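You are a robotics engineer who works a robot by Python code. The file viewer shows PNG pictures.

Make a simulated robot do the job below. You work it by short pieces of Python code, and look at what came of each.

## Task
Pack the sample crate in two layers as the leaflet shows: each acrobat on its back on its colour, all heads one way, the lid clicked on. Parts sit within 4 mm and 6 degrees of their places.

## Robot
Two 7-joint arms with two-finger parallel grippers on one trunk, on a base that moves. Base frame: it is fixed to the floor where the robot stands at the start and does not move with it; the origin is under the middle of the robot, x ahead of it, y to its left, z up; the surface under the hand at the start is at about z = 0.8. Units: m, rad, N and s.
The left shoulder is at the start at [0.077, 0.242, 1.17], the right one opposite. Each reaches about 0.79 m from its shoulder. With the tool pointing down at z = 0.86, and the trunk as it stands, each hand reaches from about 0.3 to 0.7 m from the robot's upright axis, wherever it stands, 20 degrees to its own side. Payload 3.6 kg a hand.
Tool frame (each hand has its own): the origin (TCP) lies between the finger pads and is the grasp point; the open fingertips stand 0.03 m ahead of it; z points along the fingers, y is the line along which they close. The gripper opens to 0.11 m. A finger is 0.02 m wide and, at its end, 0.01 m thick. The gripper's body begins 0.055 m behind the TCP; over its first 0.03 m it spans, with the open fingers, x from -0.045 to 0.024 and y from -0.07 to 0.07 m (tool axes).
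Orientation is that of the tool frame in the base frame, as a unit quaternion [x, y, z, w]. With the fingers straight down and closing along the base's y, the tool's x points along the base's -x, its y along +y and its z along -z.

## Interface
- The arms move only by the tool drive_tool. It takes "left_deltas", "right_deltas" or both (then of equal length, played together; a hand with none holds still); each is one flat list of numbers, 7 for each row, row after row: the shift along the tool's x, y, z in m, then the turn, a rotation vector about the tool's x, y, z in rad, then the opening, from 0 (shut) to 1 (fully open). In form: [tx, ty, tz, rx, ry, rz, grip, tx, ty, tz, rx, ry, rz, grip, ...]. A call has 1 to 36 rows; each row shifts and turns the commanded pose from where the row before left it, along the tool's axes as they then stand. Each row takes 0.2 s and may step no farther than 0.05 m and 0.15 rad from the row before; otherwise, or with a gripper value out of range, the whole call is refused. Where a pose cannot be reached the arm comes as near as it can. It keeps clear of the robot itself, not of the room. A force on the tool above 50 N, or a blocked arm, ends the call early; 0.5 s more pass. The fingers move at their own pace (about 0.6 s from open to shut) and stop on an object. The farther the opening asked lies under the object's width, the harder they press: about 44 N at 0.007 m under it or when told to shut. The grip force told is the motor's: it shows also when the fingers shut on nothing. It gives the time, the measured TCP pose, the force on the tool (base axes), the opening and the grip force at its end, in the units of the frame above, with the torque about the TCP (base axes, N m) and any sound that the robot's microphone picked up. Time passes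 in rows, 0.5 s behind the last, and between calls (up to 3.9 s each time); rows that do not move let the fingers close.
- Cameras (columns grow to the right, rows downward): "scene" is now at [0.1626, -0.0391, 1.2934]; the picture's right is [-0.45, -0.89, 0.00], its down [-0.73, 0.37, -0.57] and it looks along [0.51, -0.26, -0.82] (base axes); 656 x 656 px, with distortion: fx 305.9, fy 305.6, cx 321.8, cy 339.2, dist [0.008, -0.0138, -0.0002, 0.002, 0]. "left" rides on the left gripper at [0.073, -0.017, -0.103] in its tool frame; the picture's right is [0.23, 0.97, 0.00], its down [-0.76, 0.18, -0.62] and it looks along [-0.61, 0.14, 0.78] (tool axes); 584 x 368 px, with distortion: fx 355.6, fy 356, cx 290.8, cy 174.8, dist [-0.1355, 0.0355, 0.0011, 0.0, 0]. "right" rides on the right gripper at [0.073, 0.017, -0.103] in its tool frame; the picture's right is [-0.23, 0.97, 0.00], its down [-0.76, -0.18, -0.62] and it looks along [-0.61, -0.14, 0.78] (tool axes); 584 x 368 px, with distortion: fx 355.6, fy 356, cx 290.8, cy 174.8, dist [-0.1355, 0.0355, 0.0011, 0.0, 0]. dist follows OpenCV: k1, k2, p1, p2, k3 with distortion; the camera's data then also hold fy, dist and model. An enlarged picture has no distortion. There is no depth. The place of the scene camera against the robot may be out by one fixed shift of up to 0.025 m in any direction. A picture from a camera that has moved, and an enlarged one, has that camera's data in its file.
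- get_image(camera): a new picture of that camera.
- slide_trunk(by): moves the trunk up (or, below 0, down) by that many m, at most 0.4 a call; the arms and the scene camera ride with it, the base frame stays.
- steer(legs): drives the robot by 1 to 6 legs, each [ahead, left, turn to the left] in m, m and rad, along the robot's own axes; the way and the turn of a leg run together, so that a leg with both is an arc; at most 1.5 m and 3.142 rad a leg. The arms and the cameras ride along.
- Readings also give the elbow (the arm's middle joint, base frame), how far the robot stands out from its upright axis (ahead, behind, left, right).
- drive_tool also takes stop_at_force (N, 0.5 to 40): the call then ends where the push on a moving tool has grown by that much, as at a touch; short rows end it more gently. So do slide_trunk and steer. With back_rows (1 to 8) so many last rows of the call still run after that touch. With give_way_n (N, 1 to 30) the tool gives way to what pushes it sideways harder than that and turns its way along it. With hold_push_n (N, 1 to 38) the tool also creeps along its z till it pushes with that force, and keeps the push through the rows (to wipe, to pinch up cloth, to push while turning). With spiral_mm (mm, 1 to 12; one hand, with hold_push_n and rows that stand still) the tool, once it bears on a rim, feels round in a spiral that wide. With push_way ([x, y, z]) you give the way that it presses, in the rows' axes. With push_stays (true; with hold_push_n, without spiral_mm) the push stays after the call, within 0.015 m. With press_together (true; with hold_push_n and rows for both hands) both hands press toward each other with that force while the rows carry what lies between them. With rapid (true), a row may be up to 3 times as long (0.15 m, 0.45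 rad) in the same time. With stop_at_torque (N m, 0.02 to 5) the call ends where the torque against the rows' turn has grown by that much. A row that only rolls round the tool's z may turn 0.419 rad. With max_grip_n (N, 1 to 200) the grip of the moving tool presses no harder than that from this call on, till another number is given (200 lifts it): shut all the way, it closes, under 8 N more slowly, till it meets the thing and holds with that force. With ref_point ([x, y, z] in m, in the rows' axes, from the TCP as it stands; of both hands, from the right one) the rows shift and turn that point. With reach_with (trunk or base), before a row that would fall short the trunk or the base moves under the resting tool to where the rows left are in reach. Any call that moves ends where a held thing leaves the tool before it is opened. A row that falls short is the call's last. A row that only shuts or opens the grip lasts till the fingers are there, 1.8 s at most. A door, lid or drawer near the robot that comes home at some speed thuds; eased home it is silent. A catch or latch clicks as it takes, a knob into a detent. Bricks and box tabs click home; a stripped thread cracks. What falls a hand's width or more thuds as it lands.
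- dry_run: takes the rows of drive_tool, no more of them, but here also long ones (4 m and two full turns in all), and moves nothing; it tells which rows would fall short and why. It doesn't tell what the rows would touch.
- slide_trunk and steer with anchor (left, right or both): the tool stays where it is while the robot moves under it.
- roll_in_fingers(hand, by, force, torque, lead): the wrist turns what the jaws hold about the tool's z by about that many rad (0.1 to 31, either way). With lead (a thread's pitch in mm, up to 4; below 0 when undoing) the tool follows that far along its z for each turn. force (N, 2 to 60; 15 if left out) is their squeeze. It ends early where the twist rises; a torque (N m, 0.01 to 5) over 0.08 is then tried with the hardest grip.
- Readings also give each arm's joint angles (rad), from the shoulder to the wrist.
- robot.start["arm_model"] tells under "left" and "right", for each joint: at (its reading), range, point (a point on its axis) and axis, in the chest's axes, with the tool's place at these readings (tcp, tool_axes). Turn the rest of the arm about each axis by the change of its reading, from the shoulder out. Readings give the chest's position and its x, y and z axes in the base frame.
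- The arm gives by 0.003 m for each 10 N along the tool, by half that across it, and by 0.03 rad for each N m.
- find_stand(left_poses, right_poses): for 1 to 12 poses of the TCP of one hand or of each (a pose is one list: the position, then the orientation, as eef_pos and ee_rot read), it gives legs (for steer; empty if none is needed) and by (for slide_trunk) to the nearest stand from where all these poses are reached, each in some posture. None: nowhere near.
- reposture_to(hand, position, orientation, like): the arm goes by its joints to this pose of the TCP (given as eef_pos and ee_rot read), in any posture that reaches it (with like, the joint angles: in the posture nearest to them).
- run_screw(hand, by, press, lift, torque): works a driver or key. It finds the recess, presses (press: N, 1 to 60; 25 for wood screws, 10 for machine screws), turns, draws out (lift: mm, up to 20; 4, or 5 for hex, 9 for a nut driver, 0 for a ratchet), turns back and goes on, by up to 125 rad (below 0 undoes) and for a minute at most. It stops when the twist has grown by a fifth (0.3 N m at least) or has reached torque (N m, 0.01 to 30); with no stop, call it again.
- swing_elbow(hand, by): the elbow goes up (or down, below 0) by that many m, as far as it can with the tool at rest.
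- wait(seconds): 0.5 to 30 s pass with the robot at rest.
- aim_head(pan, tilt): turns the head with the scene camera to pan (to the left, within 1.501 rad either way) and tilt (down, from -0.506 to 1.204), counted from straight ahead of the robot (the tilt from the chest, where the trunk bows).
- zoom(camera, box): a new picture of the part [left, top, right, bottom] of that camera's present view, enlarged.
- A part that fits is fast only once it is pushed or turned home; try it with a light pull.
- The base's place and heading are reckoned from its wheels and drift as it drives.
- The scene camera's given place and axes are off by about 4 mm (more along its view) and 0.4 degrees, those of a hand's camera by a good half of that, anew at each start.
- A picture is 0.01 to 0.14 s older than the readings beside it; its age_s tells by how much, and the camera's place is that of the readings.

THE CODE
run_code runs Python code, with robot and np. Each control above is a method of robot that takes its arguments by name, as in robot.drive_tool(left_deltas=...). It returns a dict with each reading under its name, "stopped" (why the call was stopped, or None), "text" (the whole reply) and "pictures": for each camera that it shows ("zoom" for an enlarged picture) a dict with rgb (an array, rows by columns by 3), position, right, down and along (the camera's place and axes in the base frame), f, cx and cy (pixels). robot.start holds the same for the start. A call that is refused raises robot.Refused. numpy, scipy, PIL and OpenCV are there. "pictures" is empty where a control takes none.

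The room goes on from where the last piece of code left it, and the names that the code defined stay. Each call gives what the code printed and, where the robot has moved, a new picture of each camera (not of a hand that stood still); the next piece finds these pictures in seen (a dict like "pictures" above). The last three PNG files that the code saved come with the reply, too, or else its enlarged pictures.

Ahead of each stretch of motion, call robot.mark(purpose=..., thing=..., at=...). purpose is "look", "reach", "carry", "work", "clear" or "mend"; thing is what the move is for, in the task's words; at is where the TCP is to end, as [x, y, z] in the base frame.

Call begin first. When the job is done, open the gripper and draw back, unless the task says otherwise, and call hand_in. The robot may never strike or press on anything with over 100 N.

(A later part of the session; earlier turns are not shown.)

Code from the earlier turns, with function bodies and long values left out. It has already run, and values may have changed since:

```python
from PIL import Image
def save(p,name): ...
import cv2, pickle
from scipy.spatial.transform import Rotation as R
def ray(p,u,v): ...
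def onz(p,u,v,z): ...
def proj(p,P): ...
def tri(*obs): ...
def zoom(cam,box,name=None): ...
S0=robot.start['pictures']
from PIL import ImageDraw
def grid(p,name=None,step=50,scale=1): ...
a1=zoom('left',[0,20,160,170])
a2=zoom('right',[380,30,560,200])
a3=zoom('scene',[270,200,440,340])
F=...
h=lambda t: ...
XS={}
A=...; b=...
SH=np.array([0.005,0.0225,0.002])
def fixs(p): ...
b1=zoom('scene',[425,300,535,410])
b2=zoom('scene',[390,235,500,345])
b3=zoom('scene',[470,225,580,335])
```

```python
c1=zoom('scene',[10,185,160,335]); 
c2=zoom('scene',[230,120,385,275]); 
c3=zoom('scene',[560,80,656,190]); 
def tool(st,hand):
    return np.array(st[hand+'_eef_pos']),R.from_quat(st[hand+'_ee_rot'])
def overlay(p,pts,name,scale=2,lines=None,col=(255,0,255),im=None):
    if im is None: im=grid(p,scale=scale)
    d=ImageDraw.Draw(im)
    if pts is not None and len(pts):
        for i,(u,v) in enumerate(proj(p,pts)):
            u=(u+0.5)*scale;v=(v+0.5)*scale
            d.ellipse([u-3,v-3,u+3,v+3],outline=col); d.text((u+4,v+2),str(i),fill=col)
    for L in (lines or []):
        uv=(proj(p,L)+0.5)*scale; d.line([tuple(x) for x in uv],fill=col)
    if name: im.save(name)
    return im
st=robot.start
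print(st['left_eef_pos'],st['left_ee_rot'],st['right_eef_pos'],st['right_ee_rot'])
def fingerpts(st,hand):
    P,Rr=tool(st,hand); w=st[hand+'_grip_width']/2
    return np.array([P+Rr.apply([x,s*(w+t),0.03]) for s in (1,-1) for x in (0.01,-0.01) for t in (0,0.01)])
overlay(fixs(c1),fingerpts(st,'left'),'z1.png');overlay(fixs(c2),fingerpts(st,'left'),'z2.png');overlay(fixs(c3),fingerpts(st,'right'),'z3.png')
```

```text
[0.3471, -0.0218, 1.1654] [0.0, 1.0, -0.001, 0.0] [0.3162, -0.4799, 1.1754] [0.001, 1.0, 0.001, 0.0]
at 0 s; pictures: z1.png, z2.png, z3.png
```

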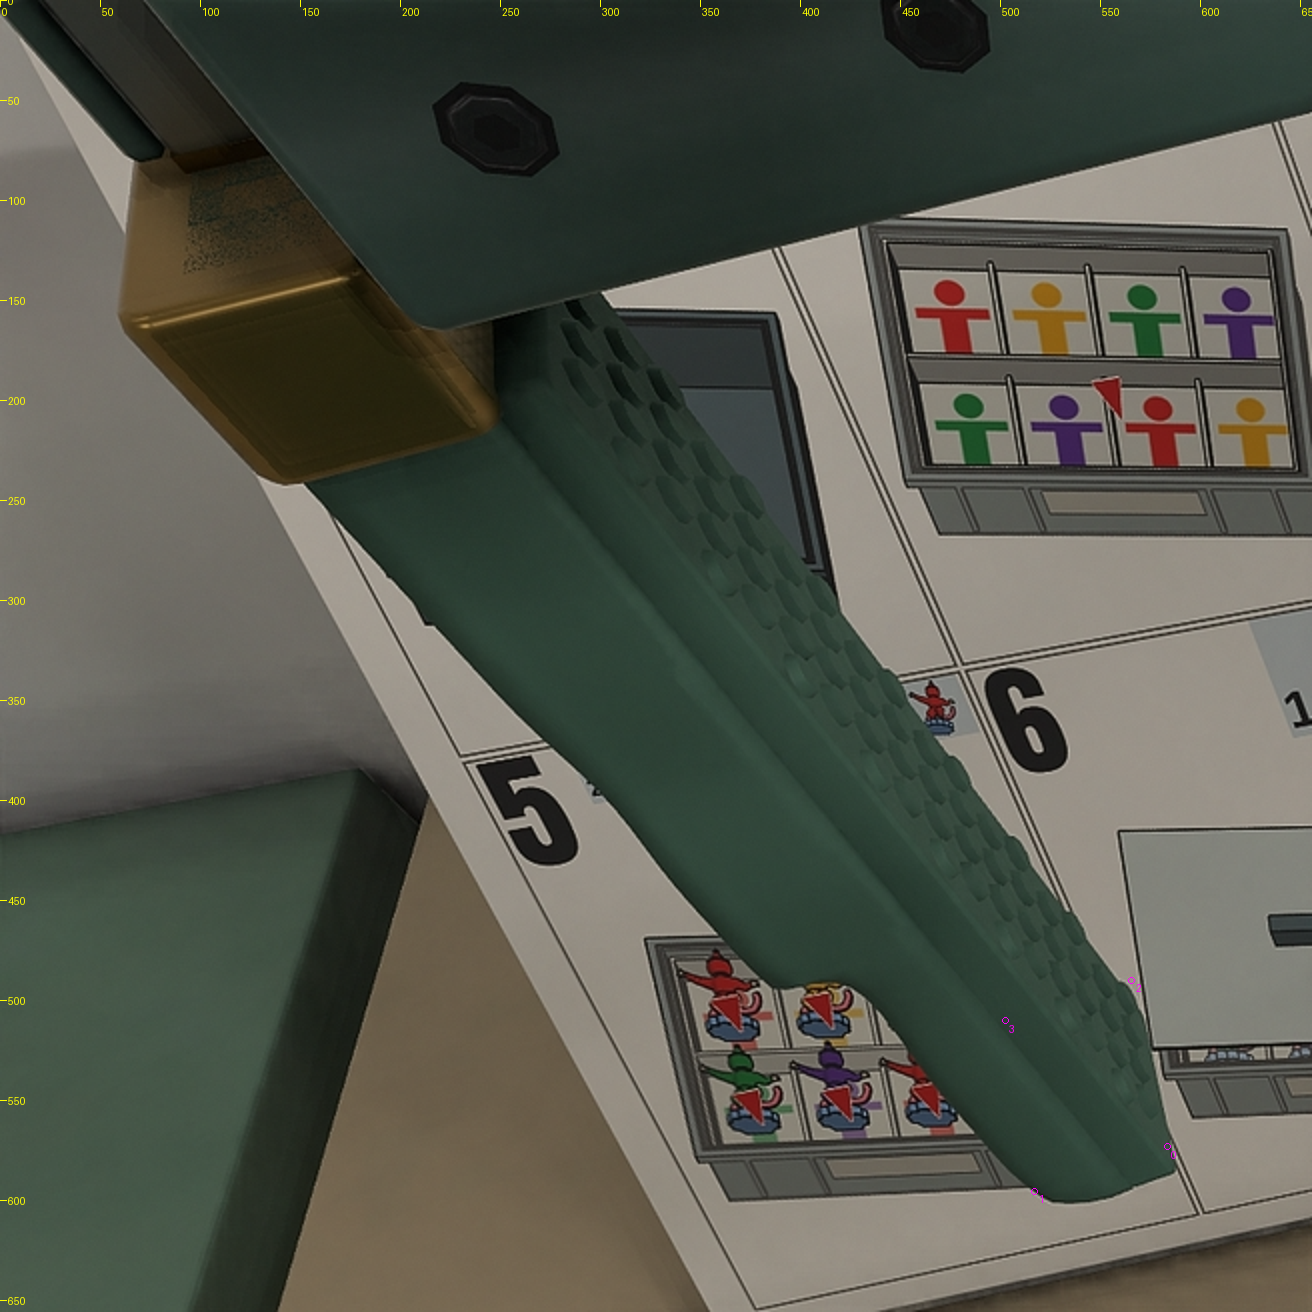

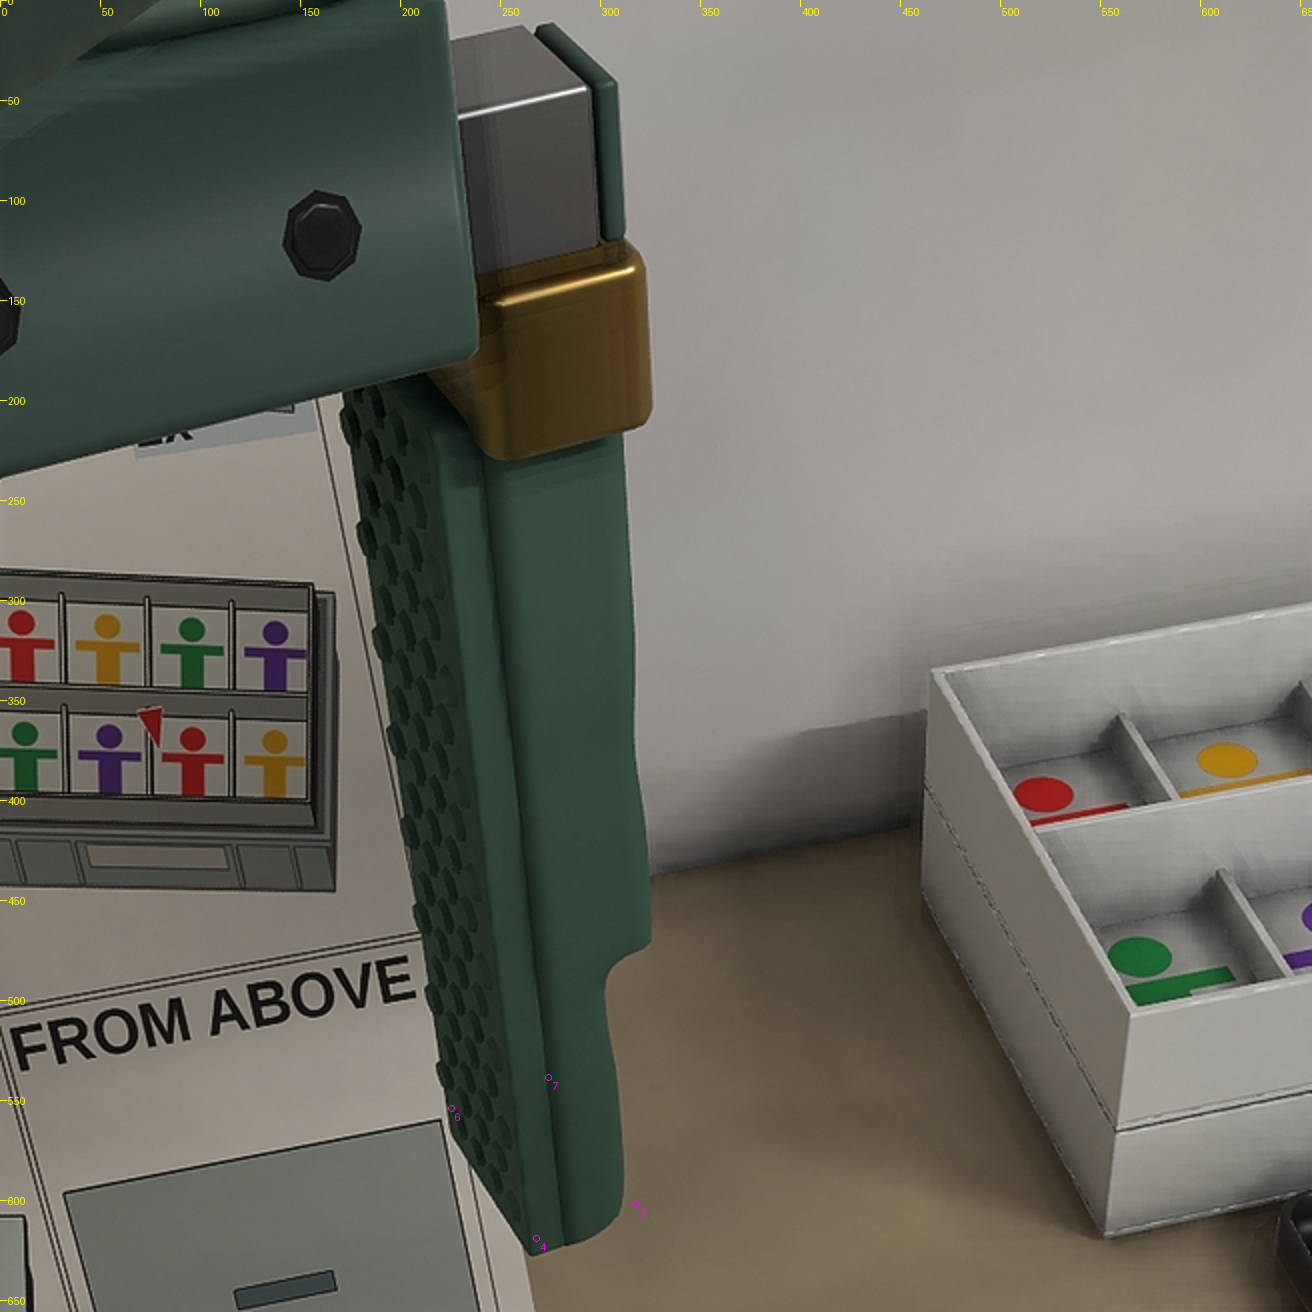

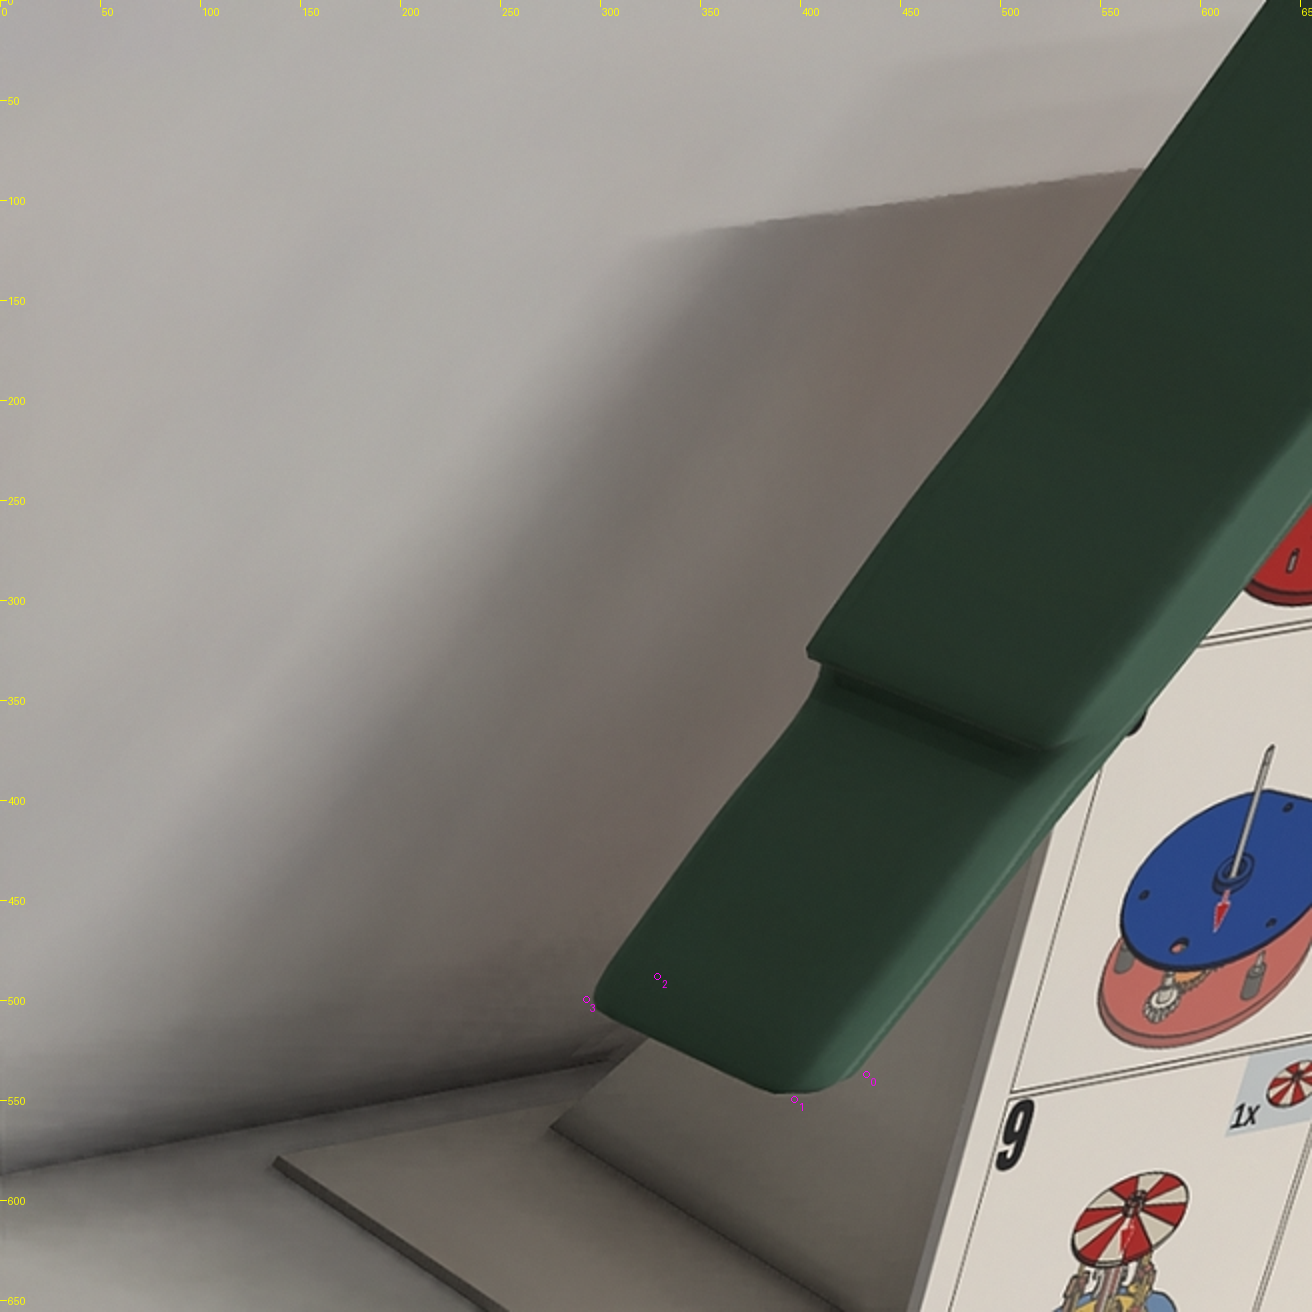

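```python
from scipy.optimize import least_squares
def adj(p,e):
    # e: 3 shift (base axes for scene; camera axes for the hands), 3 rotation in camera axes
    q=dict(p); M=np.array([p['right'],p['down'],p['along']]).T
    U,_,Vt=np.linalg.svd(M); M=U@Vt
    M2=M@R.from_rotvec(e[3:6]).as_matrix()
    q['right'],q['down'],q['along']=M2.T
    q['position']=np.array(p['position'])+M@e[:3]
    return q
FP=fingerpts(robot.start,'left');FPr=fingerpts(robot.start,'right')
known=[(c1,FP[0],(1175,1170),3),(c1,FP[2],(1138,1000),8),(c2,FP[4],(530,1255),3),(c2,FP[6],(452,1135),4),(c3,FPr[3],(585,1003),5),(c3,FPr[0],(862,1072),6)]
keys=list(F)
def resid(x):
    es,el,er=x[:6],x[6:12],x[12:18]; r=[]
    for i,k in enumerate(keys):
        X=x[18+3*i:21+3*i]
        for p,e,t in ((a1,el,F[k][0]),(a2,er,F[k][1]),(fixs(a3),es,F[k][2])):
            r+=list((proj(adj(p,e),X)[0]-h(t))/1.0)
    for p,X,t,s in known: r+=list((proj(adj(fixs(p),es),X)[0]-h(t))/(s))
    r+=list(es[:3]/0.01)+list(es[3:]/0.005)+list(el[:3]/0.002)+list(el[3:]/0.003)+list(er[:3]/0.002)+list(er[3:]/0.003)
    return np.array(r)
x0=np.concatenate([np.zeros(18)]+[XS[k] for k in keys])
so=least_squares(resid,x0); x=so.x
print(x[:6],x[6:12],x[12:18]);print(x[18:].reshape(-1,3));print(so.fun.round(1))
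ES,EL,ER=x[:6].copy(),x[6:12].copy(),x[12:18].copy()
CS=lambda p:adj(fixs(p),ES)
CL=lambda p:adj(p,EL)
CR=lambda p:adj(p,ER)
P,Rr=tool(robot.start,'left')
for t in [(530,1255),(565,1243),(623,1190),(607,985),(650,940),(633,760),(622,435),(650,415),(640,260),(497,458),(435,430)]:
    o,d=ray(CS(c2),*h(t)); o=Rr.inv().apply(o-P); d=Rr.inv().apply(d); X=o+d*(0.01-o[0])/d[0]; print(t,X,'thick',-X[1]-0.055)
```

```text
[ 0.0017 -0.0019 -0.0017 -0.0025 -0.0052  0.0023] [-0.0005  0.0005  0.0023 -0.0013 -0.0004 -0.0012] [ 0.0001 -0.0005 -0.0012  0.0013 -0.      0.0005]
[[ 0.623  -0.3443  0.7998]
 [ 0.6234 -0.3442  0.8748]
 [ 0.6017 -0.1709  0.8033]
 [ 0.4563 -0.3064  0.887 ]
 [ 0.4839 -0.3967  0.8202]
 [ 0.5199 -0.42    0.8145]
 [ 0.6195 -0.1604  0.8305]]
[-0.7  0.4 -0.  -0.3 -0.5  0.4 -0.1 -0.4  0.2  1.1  0.   0.5 -0.1 -0.2 -0.  -0.1 -0.2 -0.1  0.4  0.1  0.2  0.4  0.7  0.1  0.3  0.4 -0.1 -0.8  0.4 -0.4 -0.2
  0.1 -0.1 -0.4 -0.3 -0.1  0.  -0.5 -0.1 -0.1 -0.3 -0.4  0.1 -0.1  0.1  0.2  0.2  0.5 -0.6 -0.9 -0.2  0.   0.2  0.4  0.2 -0.2 -0.2 -0.5 -1.   0.5 -0.2  0.2
  1.1 -0.4 -0.1 -0.4  0.  -0.3 -0.6  0.4 -0.   0.2]
(530, 1255) [ 0.01   -0.055   0.0296] thick -3.87417035807025e-05
(565, 1243) [ 0.01   -0.0584  0.0296] thick 0.0034339384196247352
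(623, 1190) [ 0.01   -0.0645  0.0258] thick 0.009484438519115963
(607, 985) [ 0.01   -0.0644  0.0038] thick 0.009401162926605568
(650, 940) [ 0.01   -0.0685  0.0008] thick 0.01352000516632957
(633, 760) [ 0.01   -0.0679 -0.0157] thick 0.012948214448111138
(622, 435) [ 0.01   -0.0686 -0.0403] thick 0.013566328953061986
(650, 415) [ 0.01   -0.0708 -0.0411] thick 0.015767853249170384
(640, 260) [ 0.01   -0.0706 -0.0512] thick 0.015575776464563158
(497, 458) [ 0.01   -0.0592 -0.0409] thick 0.004163115990366027
(435, 430) [ 0.01   -0.0549 -0.0437] thick -6.860832037776377e-05
at 0 s; pictures: none, as the robot has not moved
```

```python
t1=zoom('scene',[333,160,468,295]); grid(t1,'z1.png',scale=2)
k1=zoom('scene',[245,270,455,480]); grid(k1,'z2.png',scale=2)
t2=zoom('right',[255,140,435,250]); grid(t2,'z3.png',scale=2)
```

```text
at 0 s; pictures: z1.png, z2.png, z3.png
```

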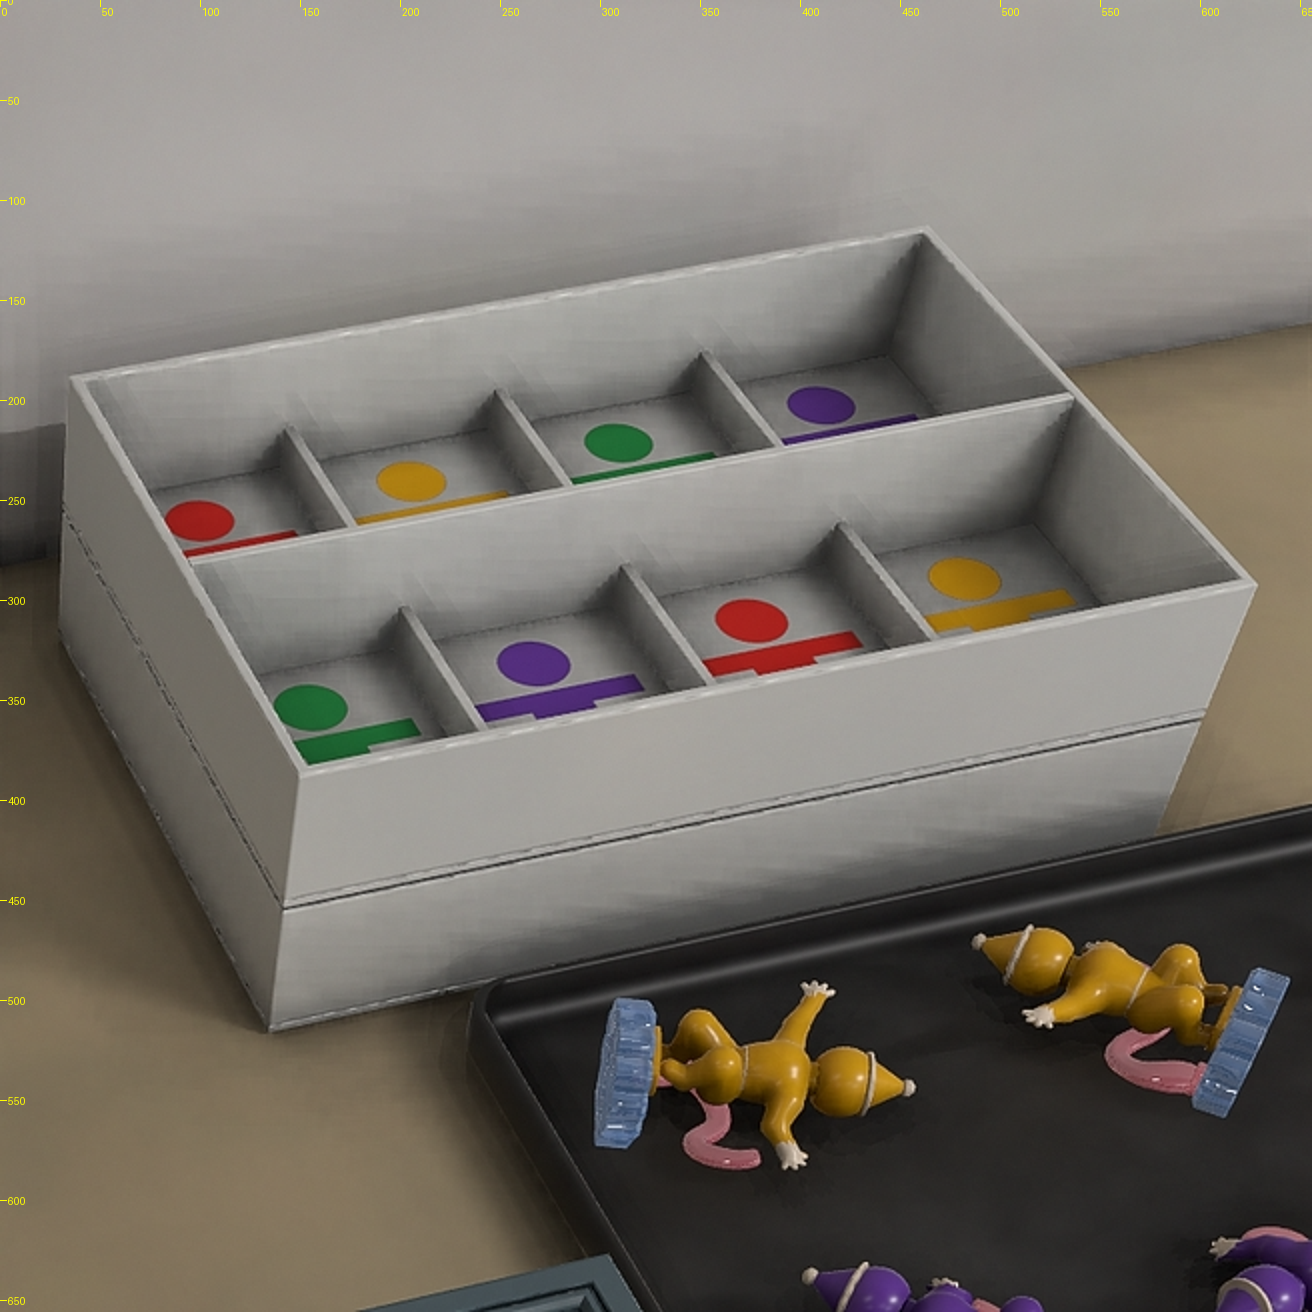

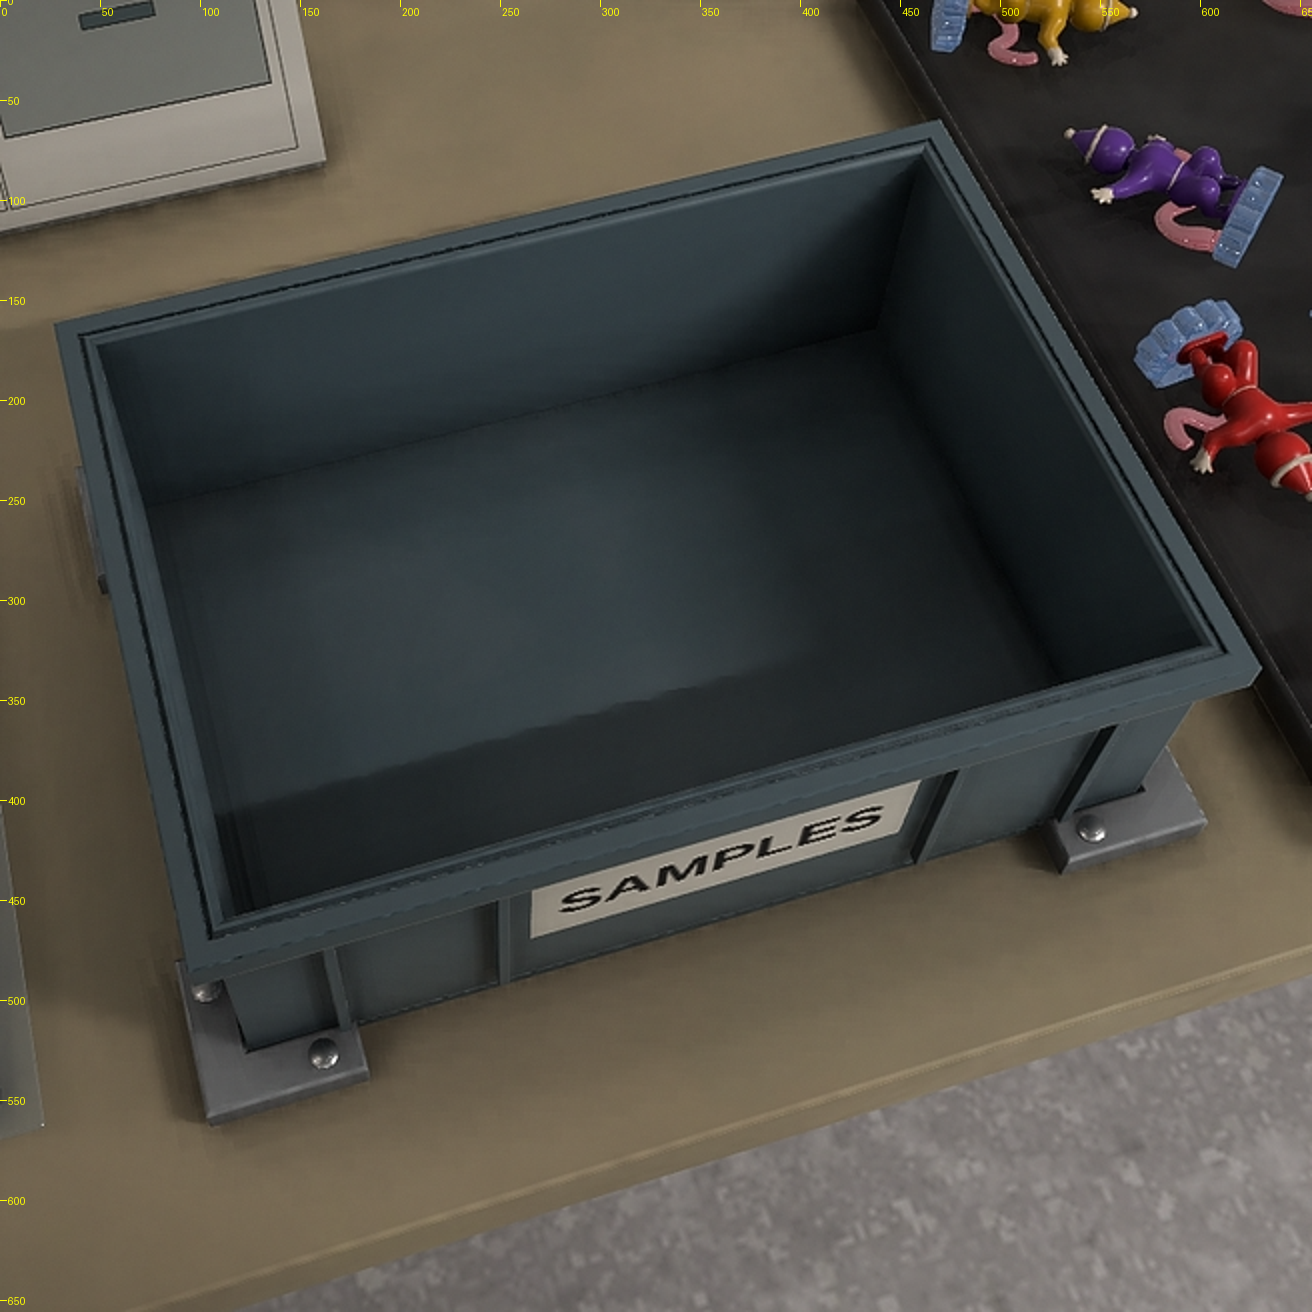

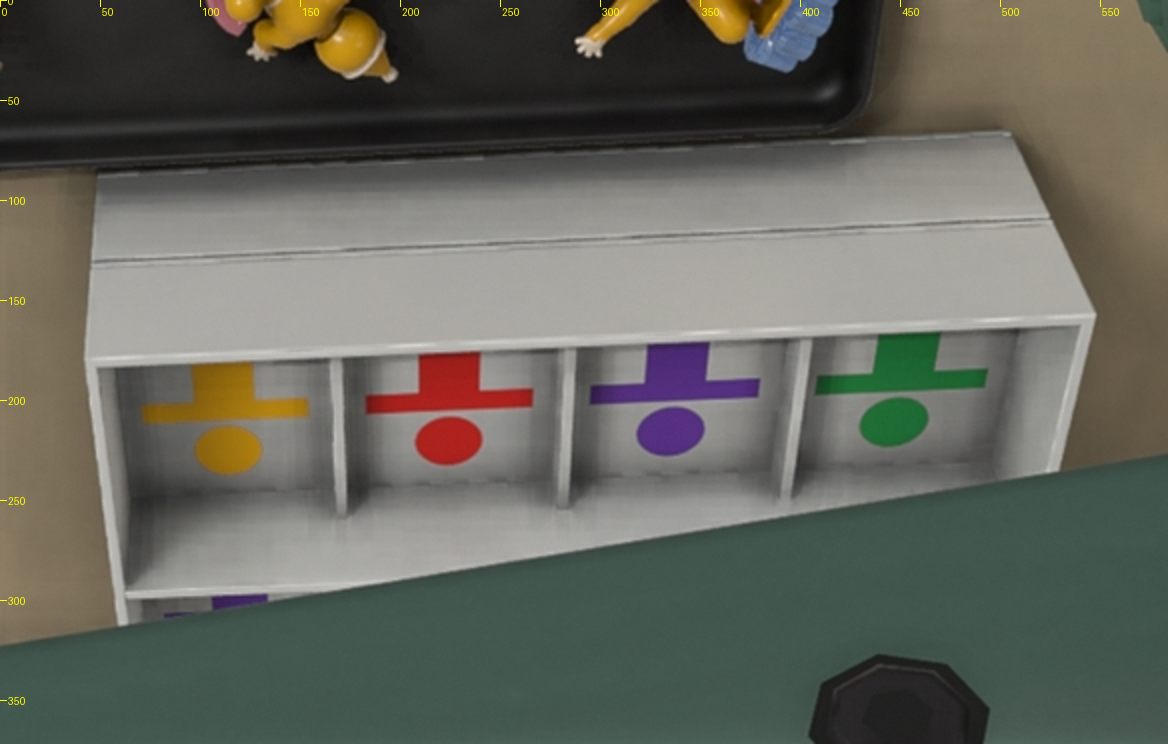

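```python
T1=CS(t1);T2=CR(t2);K1=CS(k1)
for n,s,r in [('near-left top',(301,773),(1095,315)),('near-right top',(1256,583),(85,359)),('near-left mid',(283,909),(1050,219)),('near-right mid',(1201,718),(92,262)),('nl bottom',(269,1031),(1011,131)),
 ('div1 top',(404,607),(786,499)),('div2',(625,565),(564,508)),('div3',(841,522),(342,517)),('green head',(311,707),(894,422)),('purple head',(533,663),(671,431)),('red head',(751,621),(448,441)),('yel head',(964,578),(228,450)),('mid wall right',(1072,398),(125,595))]:
    print(n,*tri((T1,*h(s)),(T2,*h(r))))
print('top corners')
TC=np.array([onz(T1,*h(t),0.875) for t in [(301,773),(1256,583),(927,227),(70,377)]]);print(TC,[np.linalg.norm(TC[i]-TC[i-1]) for i in range(4)])
print('mid wall',onz(T1,*h((192,563)),0.875),onz(T1,*h((1072,398)),0.875))
print('crate outer')
CO=np.array([onz(K1,*h(t),0.887) for t in [(191,972),(1261,667),(940,120),(54,324)]]);print(CO,[np.linalg.norm(CO[i]-CO[i-1]) for i in range(4)])
CG=np.array([onz(K1,*h(t),0.887) for t in [(210,938),(1227,652),(931,138),(79,336)]]);print(CG,[np.linalg.norm(CG[i]-CG[i-1]) for i in range(4)])
CI=np.array([onz(K1,*h(t),0.885) for t in [(224,921),(1206,645),(924,153),(99,348)]]);print(CI,[np.linalg.norm(CI[i]-CI[i-1]) for i in range(4)])
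print('floor',onz(K1,*h((877,328)),0.803),onz(K1,*h((148,508)),0.803))
print(tri((K1,*h((877,328))),(CL(a1),*h((441,33)))))
```

```text
near-left top [ 0.6228 -0.3442  0.8749] [0.0001, 0.0001]
near-right top [ 0.5803 -0.5789  0.876 ] [0.0, 0.0]
near-left mid [ 0.6232 -0.3441  0.8371] [0.0002, 0.0002]
near-right mid [ 0.5803 -0.579   0.8391] [0.0002, 0.0002]
nl bottom [ 0.6224 -0.3439  0.8007] [0.0003, 0.0003]
div1 top [ 0.6911 -0.4174  0.8523] [0.0, 0.0]
div2 [ 0.6804 -0.4754  0.8527] [0.0001, 0.0001]
div3 [ 0.67   -0.5337  0.8531] [0.0001, 0.0001]
green head [ 0.6808 -0.386   0.8407] [0.0001, 0.0001]
purple head [ 0.6704 -0.4439  0.8408] [0.0, 0.0]
red head [ 0.6603 -0.5024  0.8408] [0.0002, 0.0002]
yel head [ 0.6494 -0.5602  0.8416] [0.0001, 0.0001]
mid wall right [ 0.6616 -0.5908  0.8758] [0.0004, 0.0004]
top corners
[[ 0.6229 -0.3442  0.875 ]
 [ 0.5814 -0.5803  0.875 ]
 [ 0.7428 -0.6091  0.875 ]
 [ 0.784  -0.3731  0.875 ]] [np.float64(0.1636979738282168), np.float64(0.23972766165994092), np.float64(0.1639743260992866), np.float64(0.23963111614611635)]
mid wall [ 0.7018 -0.3615  0.875 ] [ 0.6619 -0.5915  0.875 ]
crate outer
[[ 0.3224 -0.0219  0.887 ]
 [ 0.2765 -0.2795  0.887 ]
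 [ 0.4614 -0.3131  0.887 ]
 [ 0.5068 -0.0548  0.887 ]] [np.float64(0.18731455192848462), np.float64(0.2616938087783088), np.float64(0.18789610192852335), np.float64(0.2622687989987621)]
[[ 0.3277 -0.0284  0.887 ]
 [ 0.2834 -0.2748  0.887 ]
 [ 0.4566 -0.3067  0.887 ]
 [ 0.4998 -0.0595  0.887 ]] [np.float64(0.1749379526751869), np.float64(0.25032701746653974), np.float64(0.176061753072529), np.float64(0.2509373259552738)]
[[ 0.3307 -0.0328  0.885 ]
 [ 0.2878 -0.2728  0.885 ]
 [ 0.4539 -0.3029  0.885 ]
 [ 0.4951 -0.0631  0.885 ]] [np.float64(0.1672169469410477), np.float64(0.24380539605168813), np.float64(0.16884999362274894), np.float64(0.2432493704849091)]
floor [ 0.4532 -0.3021  0.803 ] [ 0.4952 -0.0642  0.803 ]
(array([ 0.4535, -0.3025,  0.8025]), [0.0001, 0.0001])
at 0 s; pictures: none, as the robot has not moved
```

```python
seeds={1:(412,270,'Y'),2:(448,261,'Y'),3:(487,258,'R'),4:(514,247,'G'),5:(432,297,'P'),6:(470,290,'P'),7:(503,281,'Y'),8:(539,268,'P'),9:(443,335,'R'),10:(474,324,'G'),11:(506,316,'G'),12:(567,302,'Y'),13:(480,367,'R'),14:(521,357,'R'),15:(566,347,'P'),16:(603,328,'G')}
AZ={}
for i,(u,v,c) in seeds.items():
    AZ[i]=zoom('scene',[u-32,v-32,u+32,v+32])
print(AZ[1]['f'],AZ[1]['rgb'].shape)
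def whites(p,amin=30):
    hsv=cv2.cvtColor(p['rgb'],cv2.COLOR_RGB2HSV).astype(int); rgb=p['rgb'].astype(int)
    m=((hsv[...,1]<75)&(hsv[...,2]>105)&(rgb[...,0]-rgb[...,2]>4)&(rgb[...,1]-rgb[...,2]>1)).astype(np.uint8)
    m=cv2.morphologyEx(m,cv2.MORPH_OPEN,np.ones((3,3),np.uint8))
    n,lab,stt,cen=cv2.connectedComponentsWithStats(m)
    return [(cen[k],stt[k,4]) for k in range(1,n) if stt[k,4]>=amin]
for part in range(2):
    sheet=Image.new('RGB',(4*440,2*440))
    for j,i in enumerate(list(seeds)[part*8:part*8+8]):
        im=Image.fromarray(AZ[i]['rgb']).resize((440,440),Image.LANCZOS); d=ImageDraw.Draw(im)
        for k,(c,a) in enumerate(whites(AZ[i],80)):
            u,v=c*440/656; d.ellipse([u-3,v-3,u+3,v+3],outline=(255,0,255)); d.text((u+6,v-12),f'{k}',fill=(0,255,255))
        d.text((5,5),str(i),fill=(255,255,0))
        sheet.paste(im,((j%4)*440,(j//4)*440))
    sheet.save(f'z{part+1}.png')
rz=zoom('right',[230,0,420,120]); grid(rz,'z3.png',scale=2)
```

```text
3134.6 (656, 656, 3)
at 0 s; pictures: z1.png, z2.png, z3.png
```

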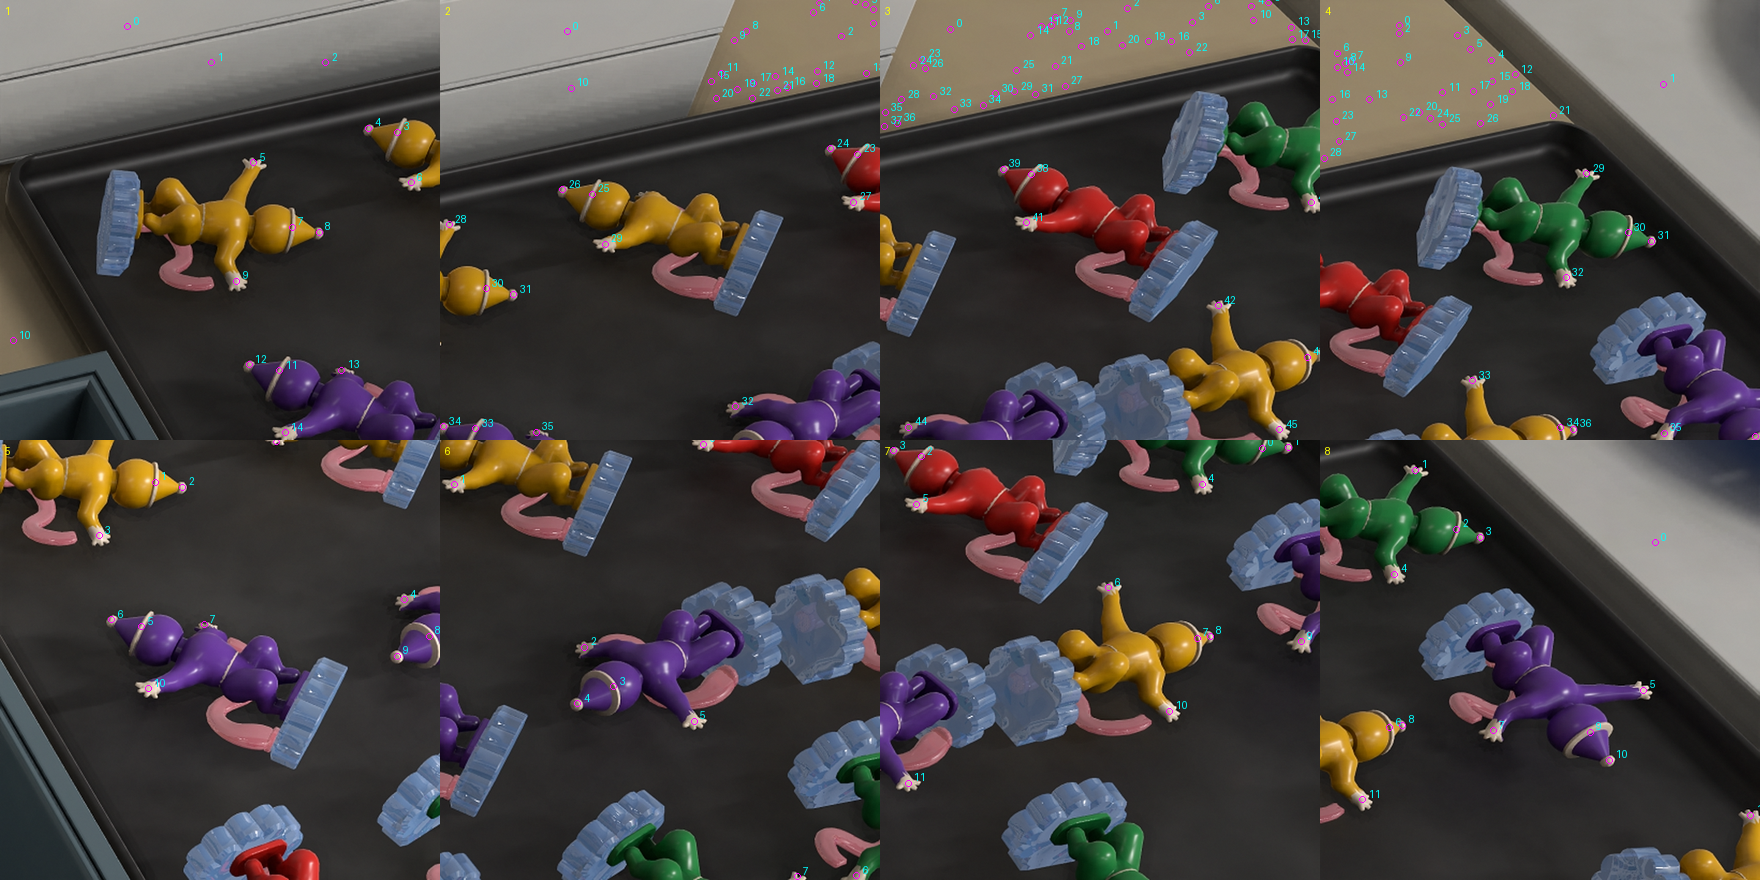

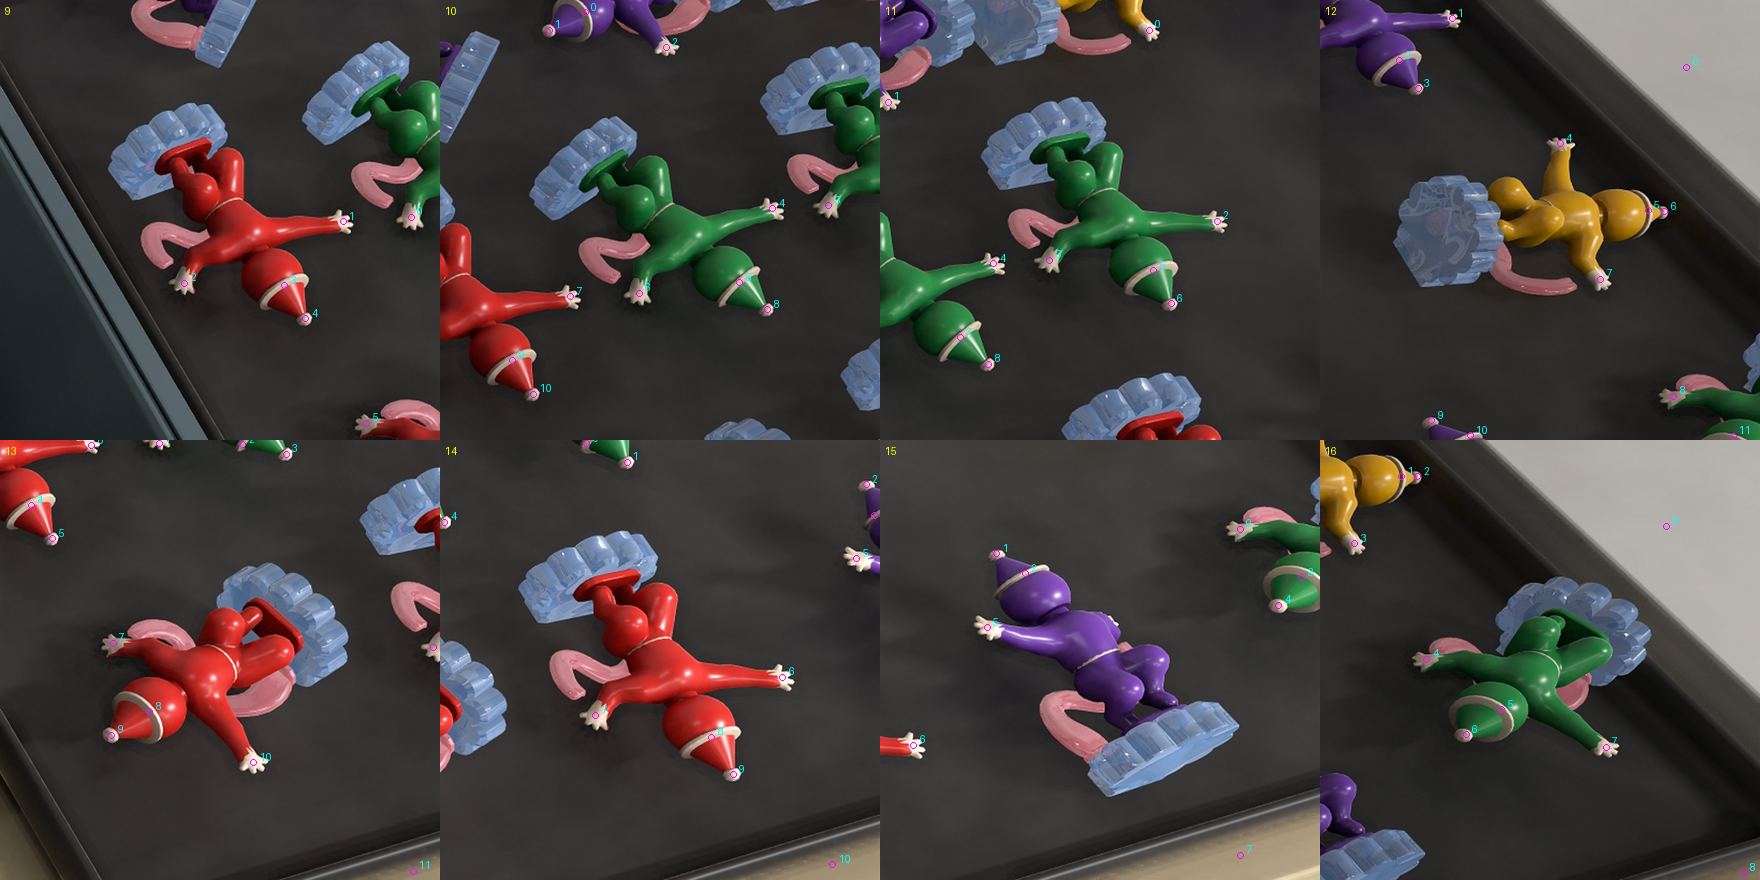

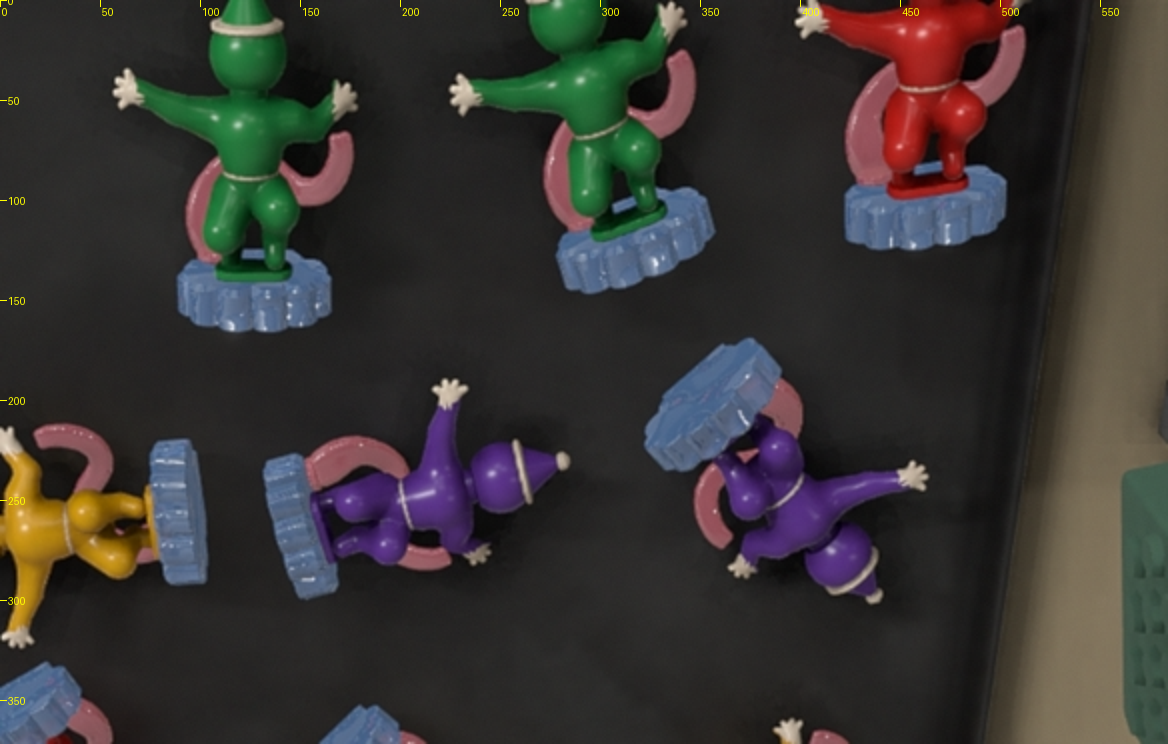

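```python
idx={1:(8,5,9),2:(26,29,None),3:(39,41,None),4:(31,29,32),5:(6,10,None),6:(4,5,2),7:(8,6,10),8:(10,5,7),9:(4,1,2),10:(8,4,6),11:(6,2,3),12:(6,4,7),13:(9,10,7),14:(9,6,7),15:(1,5,None),16:(6,7,4)}
OBS=[]
for i in idx:
    W=whites(AZ[i],80)
    for k,j in enumerate(idx[i]):
        if j is not None: OBS.append((i,k,CS(AZ[i]),W[j][0],3.0))
def Rz(a): return np.array([[np.cos(a),-np.sin(a),0],[np.sin(a),np.cos(a),0],[0,0,1]])
ZT=0.802
# local frame: x to the head, y = its right side seen from above on the left, z up from the lying surface
KP=np.array([[0.035,0,0.018],[0.016,0.027,0.025],[0.016,-0.022,0.012]])
poses={}
for i in idx:
    o=[q for q in OBS if q[0]==i]
    X=np.array([onz(q[2],*q[3],ZT+KP[q[1],2]) for q in o]);L=np.array([KP[q[1]] for q in o])
    xc=X.mean(0);lc=L.mean(0);A_=(X-xc)[:,:2];B_=(L-lc)[:,:2]
    a=np.arctan2((B_[:,0]*A_[:,1]-B_[:,1]*A_[:,0]).sum(),(A_*B_).sum())
    poses[i]=np.array([*(xc-Rz(a)@lc)[:2],a])
def W_(pose,L,z=ZT): return np.atleast_2d(L)@Rz(pose[2]).T+np.array([pose[0],pose[1],z])
RZ={}
pr=CR(S0['right'])
for i in idx:
    u,v=proj(pr,W_(poses[i],[0,0,0.015]))[0]
    if v>5:
        RZ[i]=zoom('right',[u-55,max(0,v-35),u+55,max(0,v-35)+70])
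        Wt=whites(RZ[i],40)
        for k in range(3):
            uv=proj(CR(RZ[i]),W_(poses[i],KP[k]))[0]
            dd=[np.linalg.norm(c-uv) for c,a in Wt]
            if dd and min(dd)<28 and 12<uv[1]<360: OBS.append((i,k,CR(RZ[i]),Wt[int(np.argmin(dd))][0],2.0))
print(len(OBS),RZ.keys())
ids=list(idx)
def res2(x):
    K=x[:9].reshape(3,3);r=[]
    for i,k,p,uv,s in OBS:
        j=ids.index(i); r+=list((proj(p,W_(x[9+3*j:12+3*j],K[k]))[0]-uv)/s)
    r+=[(K[0,0]-0.035)*1e4,K[0,1]*1e4,(K[1,0]-K[2,0])*1e4]
    return np.array(r)
so=least_squares(res2,np.concatenate([KP.ravel()]+[poses[i] for i in ids]),loss='soft_l1')
KP=so.x[:9].reshape(3,3); print(KP)
for j,i in enumerate(ids): poses[i]=so.x[9+3*j:12+3*j].copy(); print(i,seeds[i][2],poses[i][:2],np.degrees(poses[i][2]).round(1))
print(np.abs(so.fun).round(1))
```

```text
74 dict_keys([1, 2, 3, 4, 5, 6, 7, 8, 9, 10, 11, 12])
[[ 0.035   0.      0.0201]
 [ 0.0117  0.0229  0.0246]
 [ 0.0117 -0.022   0.014 ]]
1 Y [ 0.5434 -0.4246] -130.1
2 Y [ 0.5231 -0.5137] 28.7
3 R [ 0.495  -0.5982] 12.2
4 G [ 0.4965 -0.6874] -138.5
5 P [ 0.4517 -0.4112] 25.1
6 P [ 0.4309 -0.4985] 87.6
7 Y [ 0.4245 -0.5835] -104.3
8 P [ 0.4086 -0.6736] 162.7
9 R [ 0.3655 -0.3779] 169.9
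10 G [ 0.3593 -0.4464] -177.7
11 G [ 0.3503 -0.5196] 160.8
12 Y [ 0.3226 -0.6554] -118.5
13 R [ 0.2789 -0.3804] 90.2
14 R [ 0.2655 -0.4678] 160.0
15 P [ 0.2474 -0.5522] -13.7
16 G [ 0.2369 -0.6501] 94.6
[0.1 0.8 0.3 0.4 0.3 0.7 0.2 0.6 0.1 0.4 0.7 0.1 0.7 0.2 2.1 0.  1.4 0.2 1.5 0.2 0.9 1.1 0.8 0.9 0.4 0.9 0.2 1.  0.2 1.1 2.  0.3 0.5 0.4 0.5 0.7 1.7 0.  2.4
 0.2 1.5 0.  0.7 0.3 0.1 0.  0.5 0.4 0.5 0.6 0.3 0.6 0.1 0.3 0.1 0.6 0.5 0.8 0.5 0.6 3.1 0.6 1.5 0.3 1.5 0.5 0.4 0.2 0.3 0.1 0.1 0.1 0.2 0.1 0.2 0.2 0.  0.1
 0.  0.1 0.  0.1 0.3 0.1 0.3 0.  0.1 0.2 0.  0.2 0.3 0.4 0.5 0.1 0.7 0.2 0.1 0.3 0.9 0.2 0.8 0.4 0.5 0.4 0.2 0.1 0.9 0.2 1.3 0.2 0.6 0.5 0.1 0.2 0.7 0.2 0.8
 0.1 0.4 0.2 0.2 0.6 0.2 0.8 0.2 0.7 0.7 0.5 0.6 0.7 0.9 0.6 0.8 0.5 0.8 0.3 0.3 1.3 0.8 1.3 0.3 0.7 0.4 0.8 1.1 0.6 0.8 0.8 0.  0.  0. ]
at 0 s; pictures: 052_zoom.png, 053_zoom.png, 054_zoom.png
```

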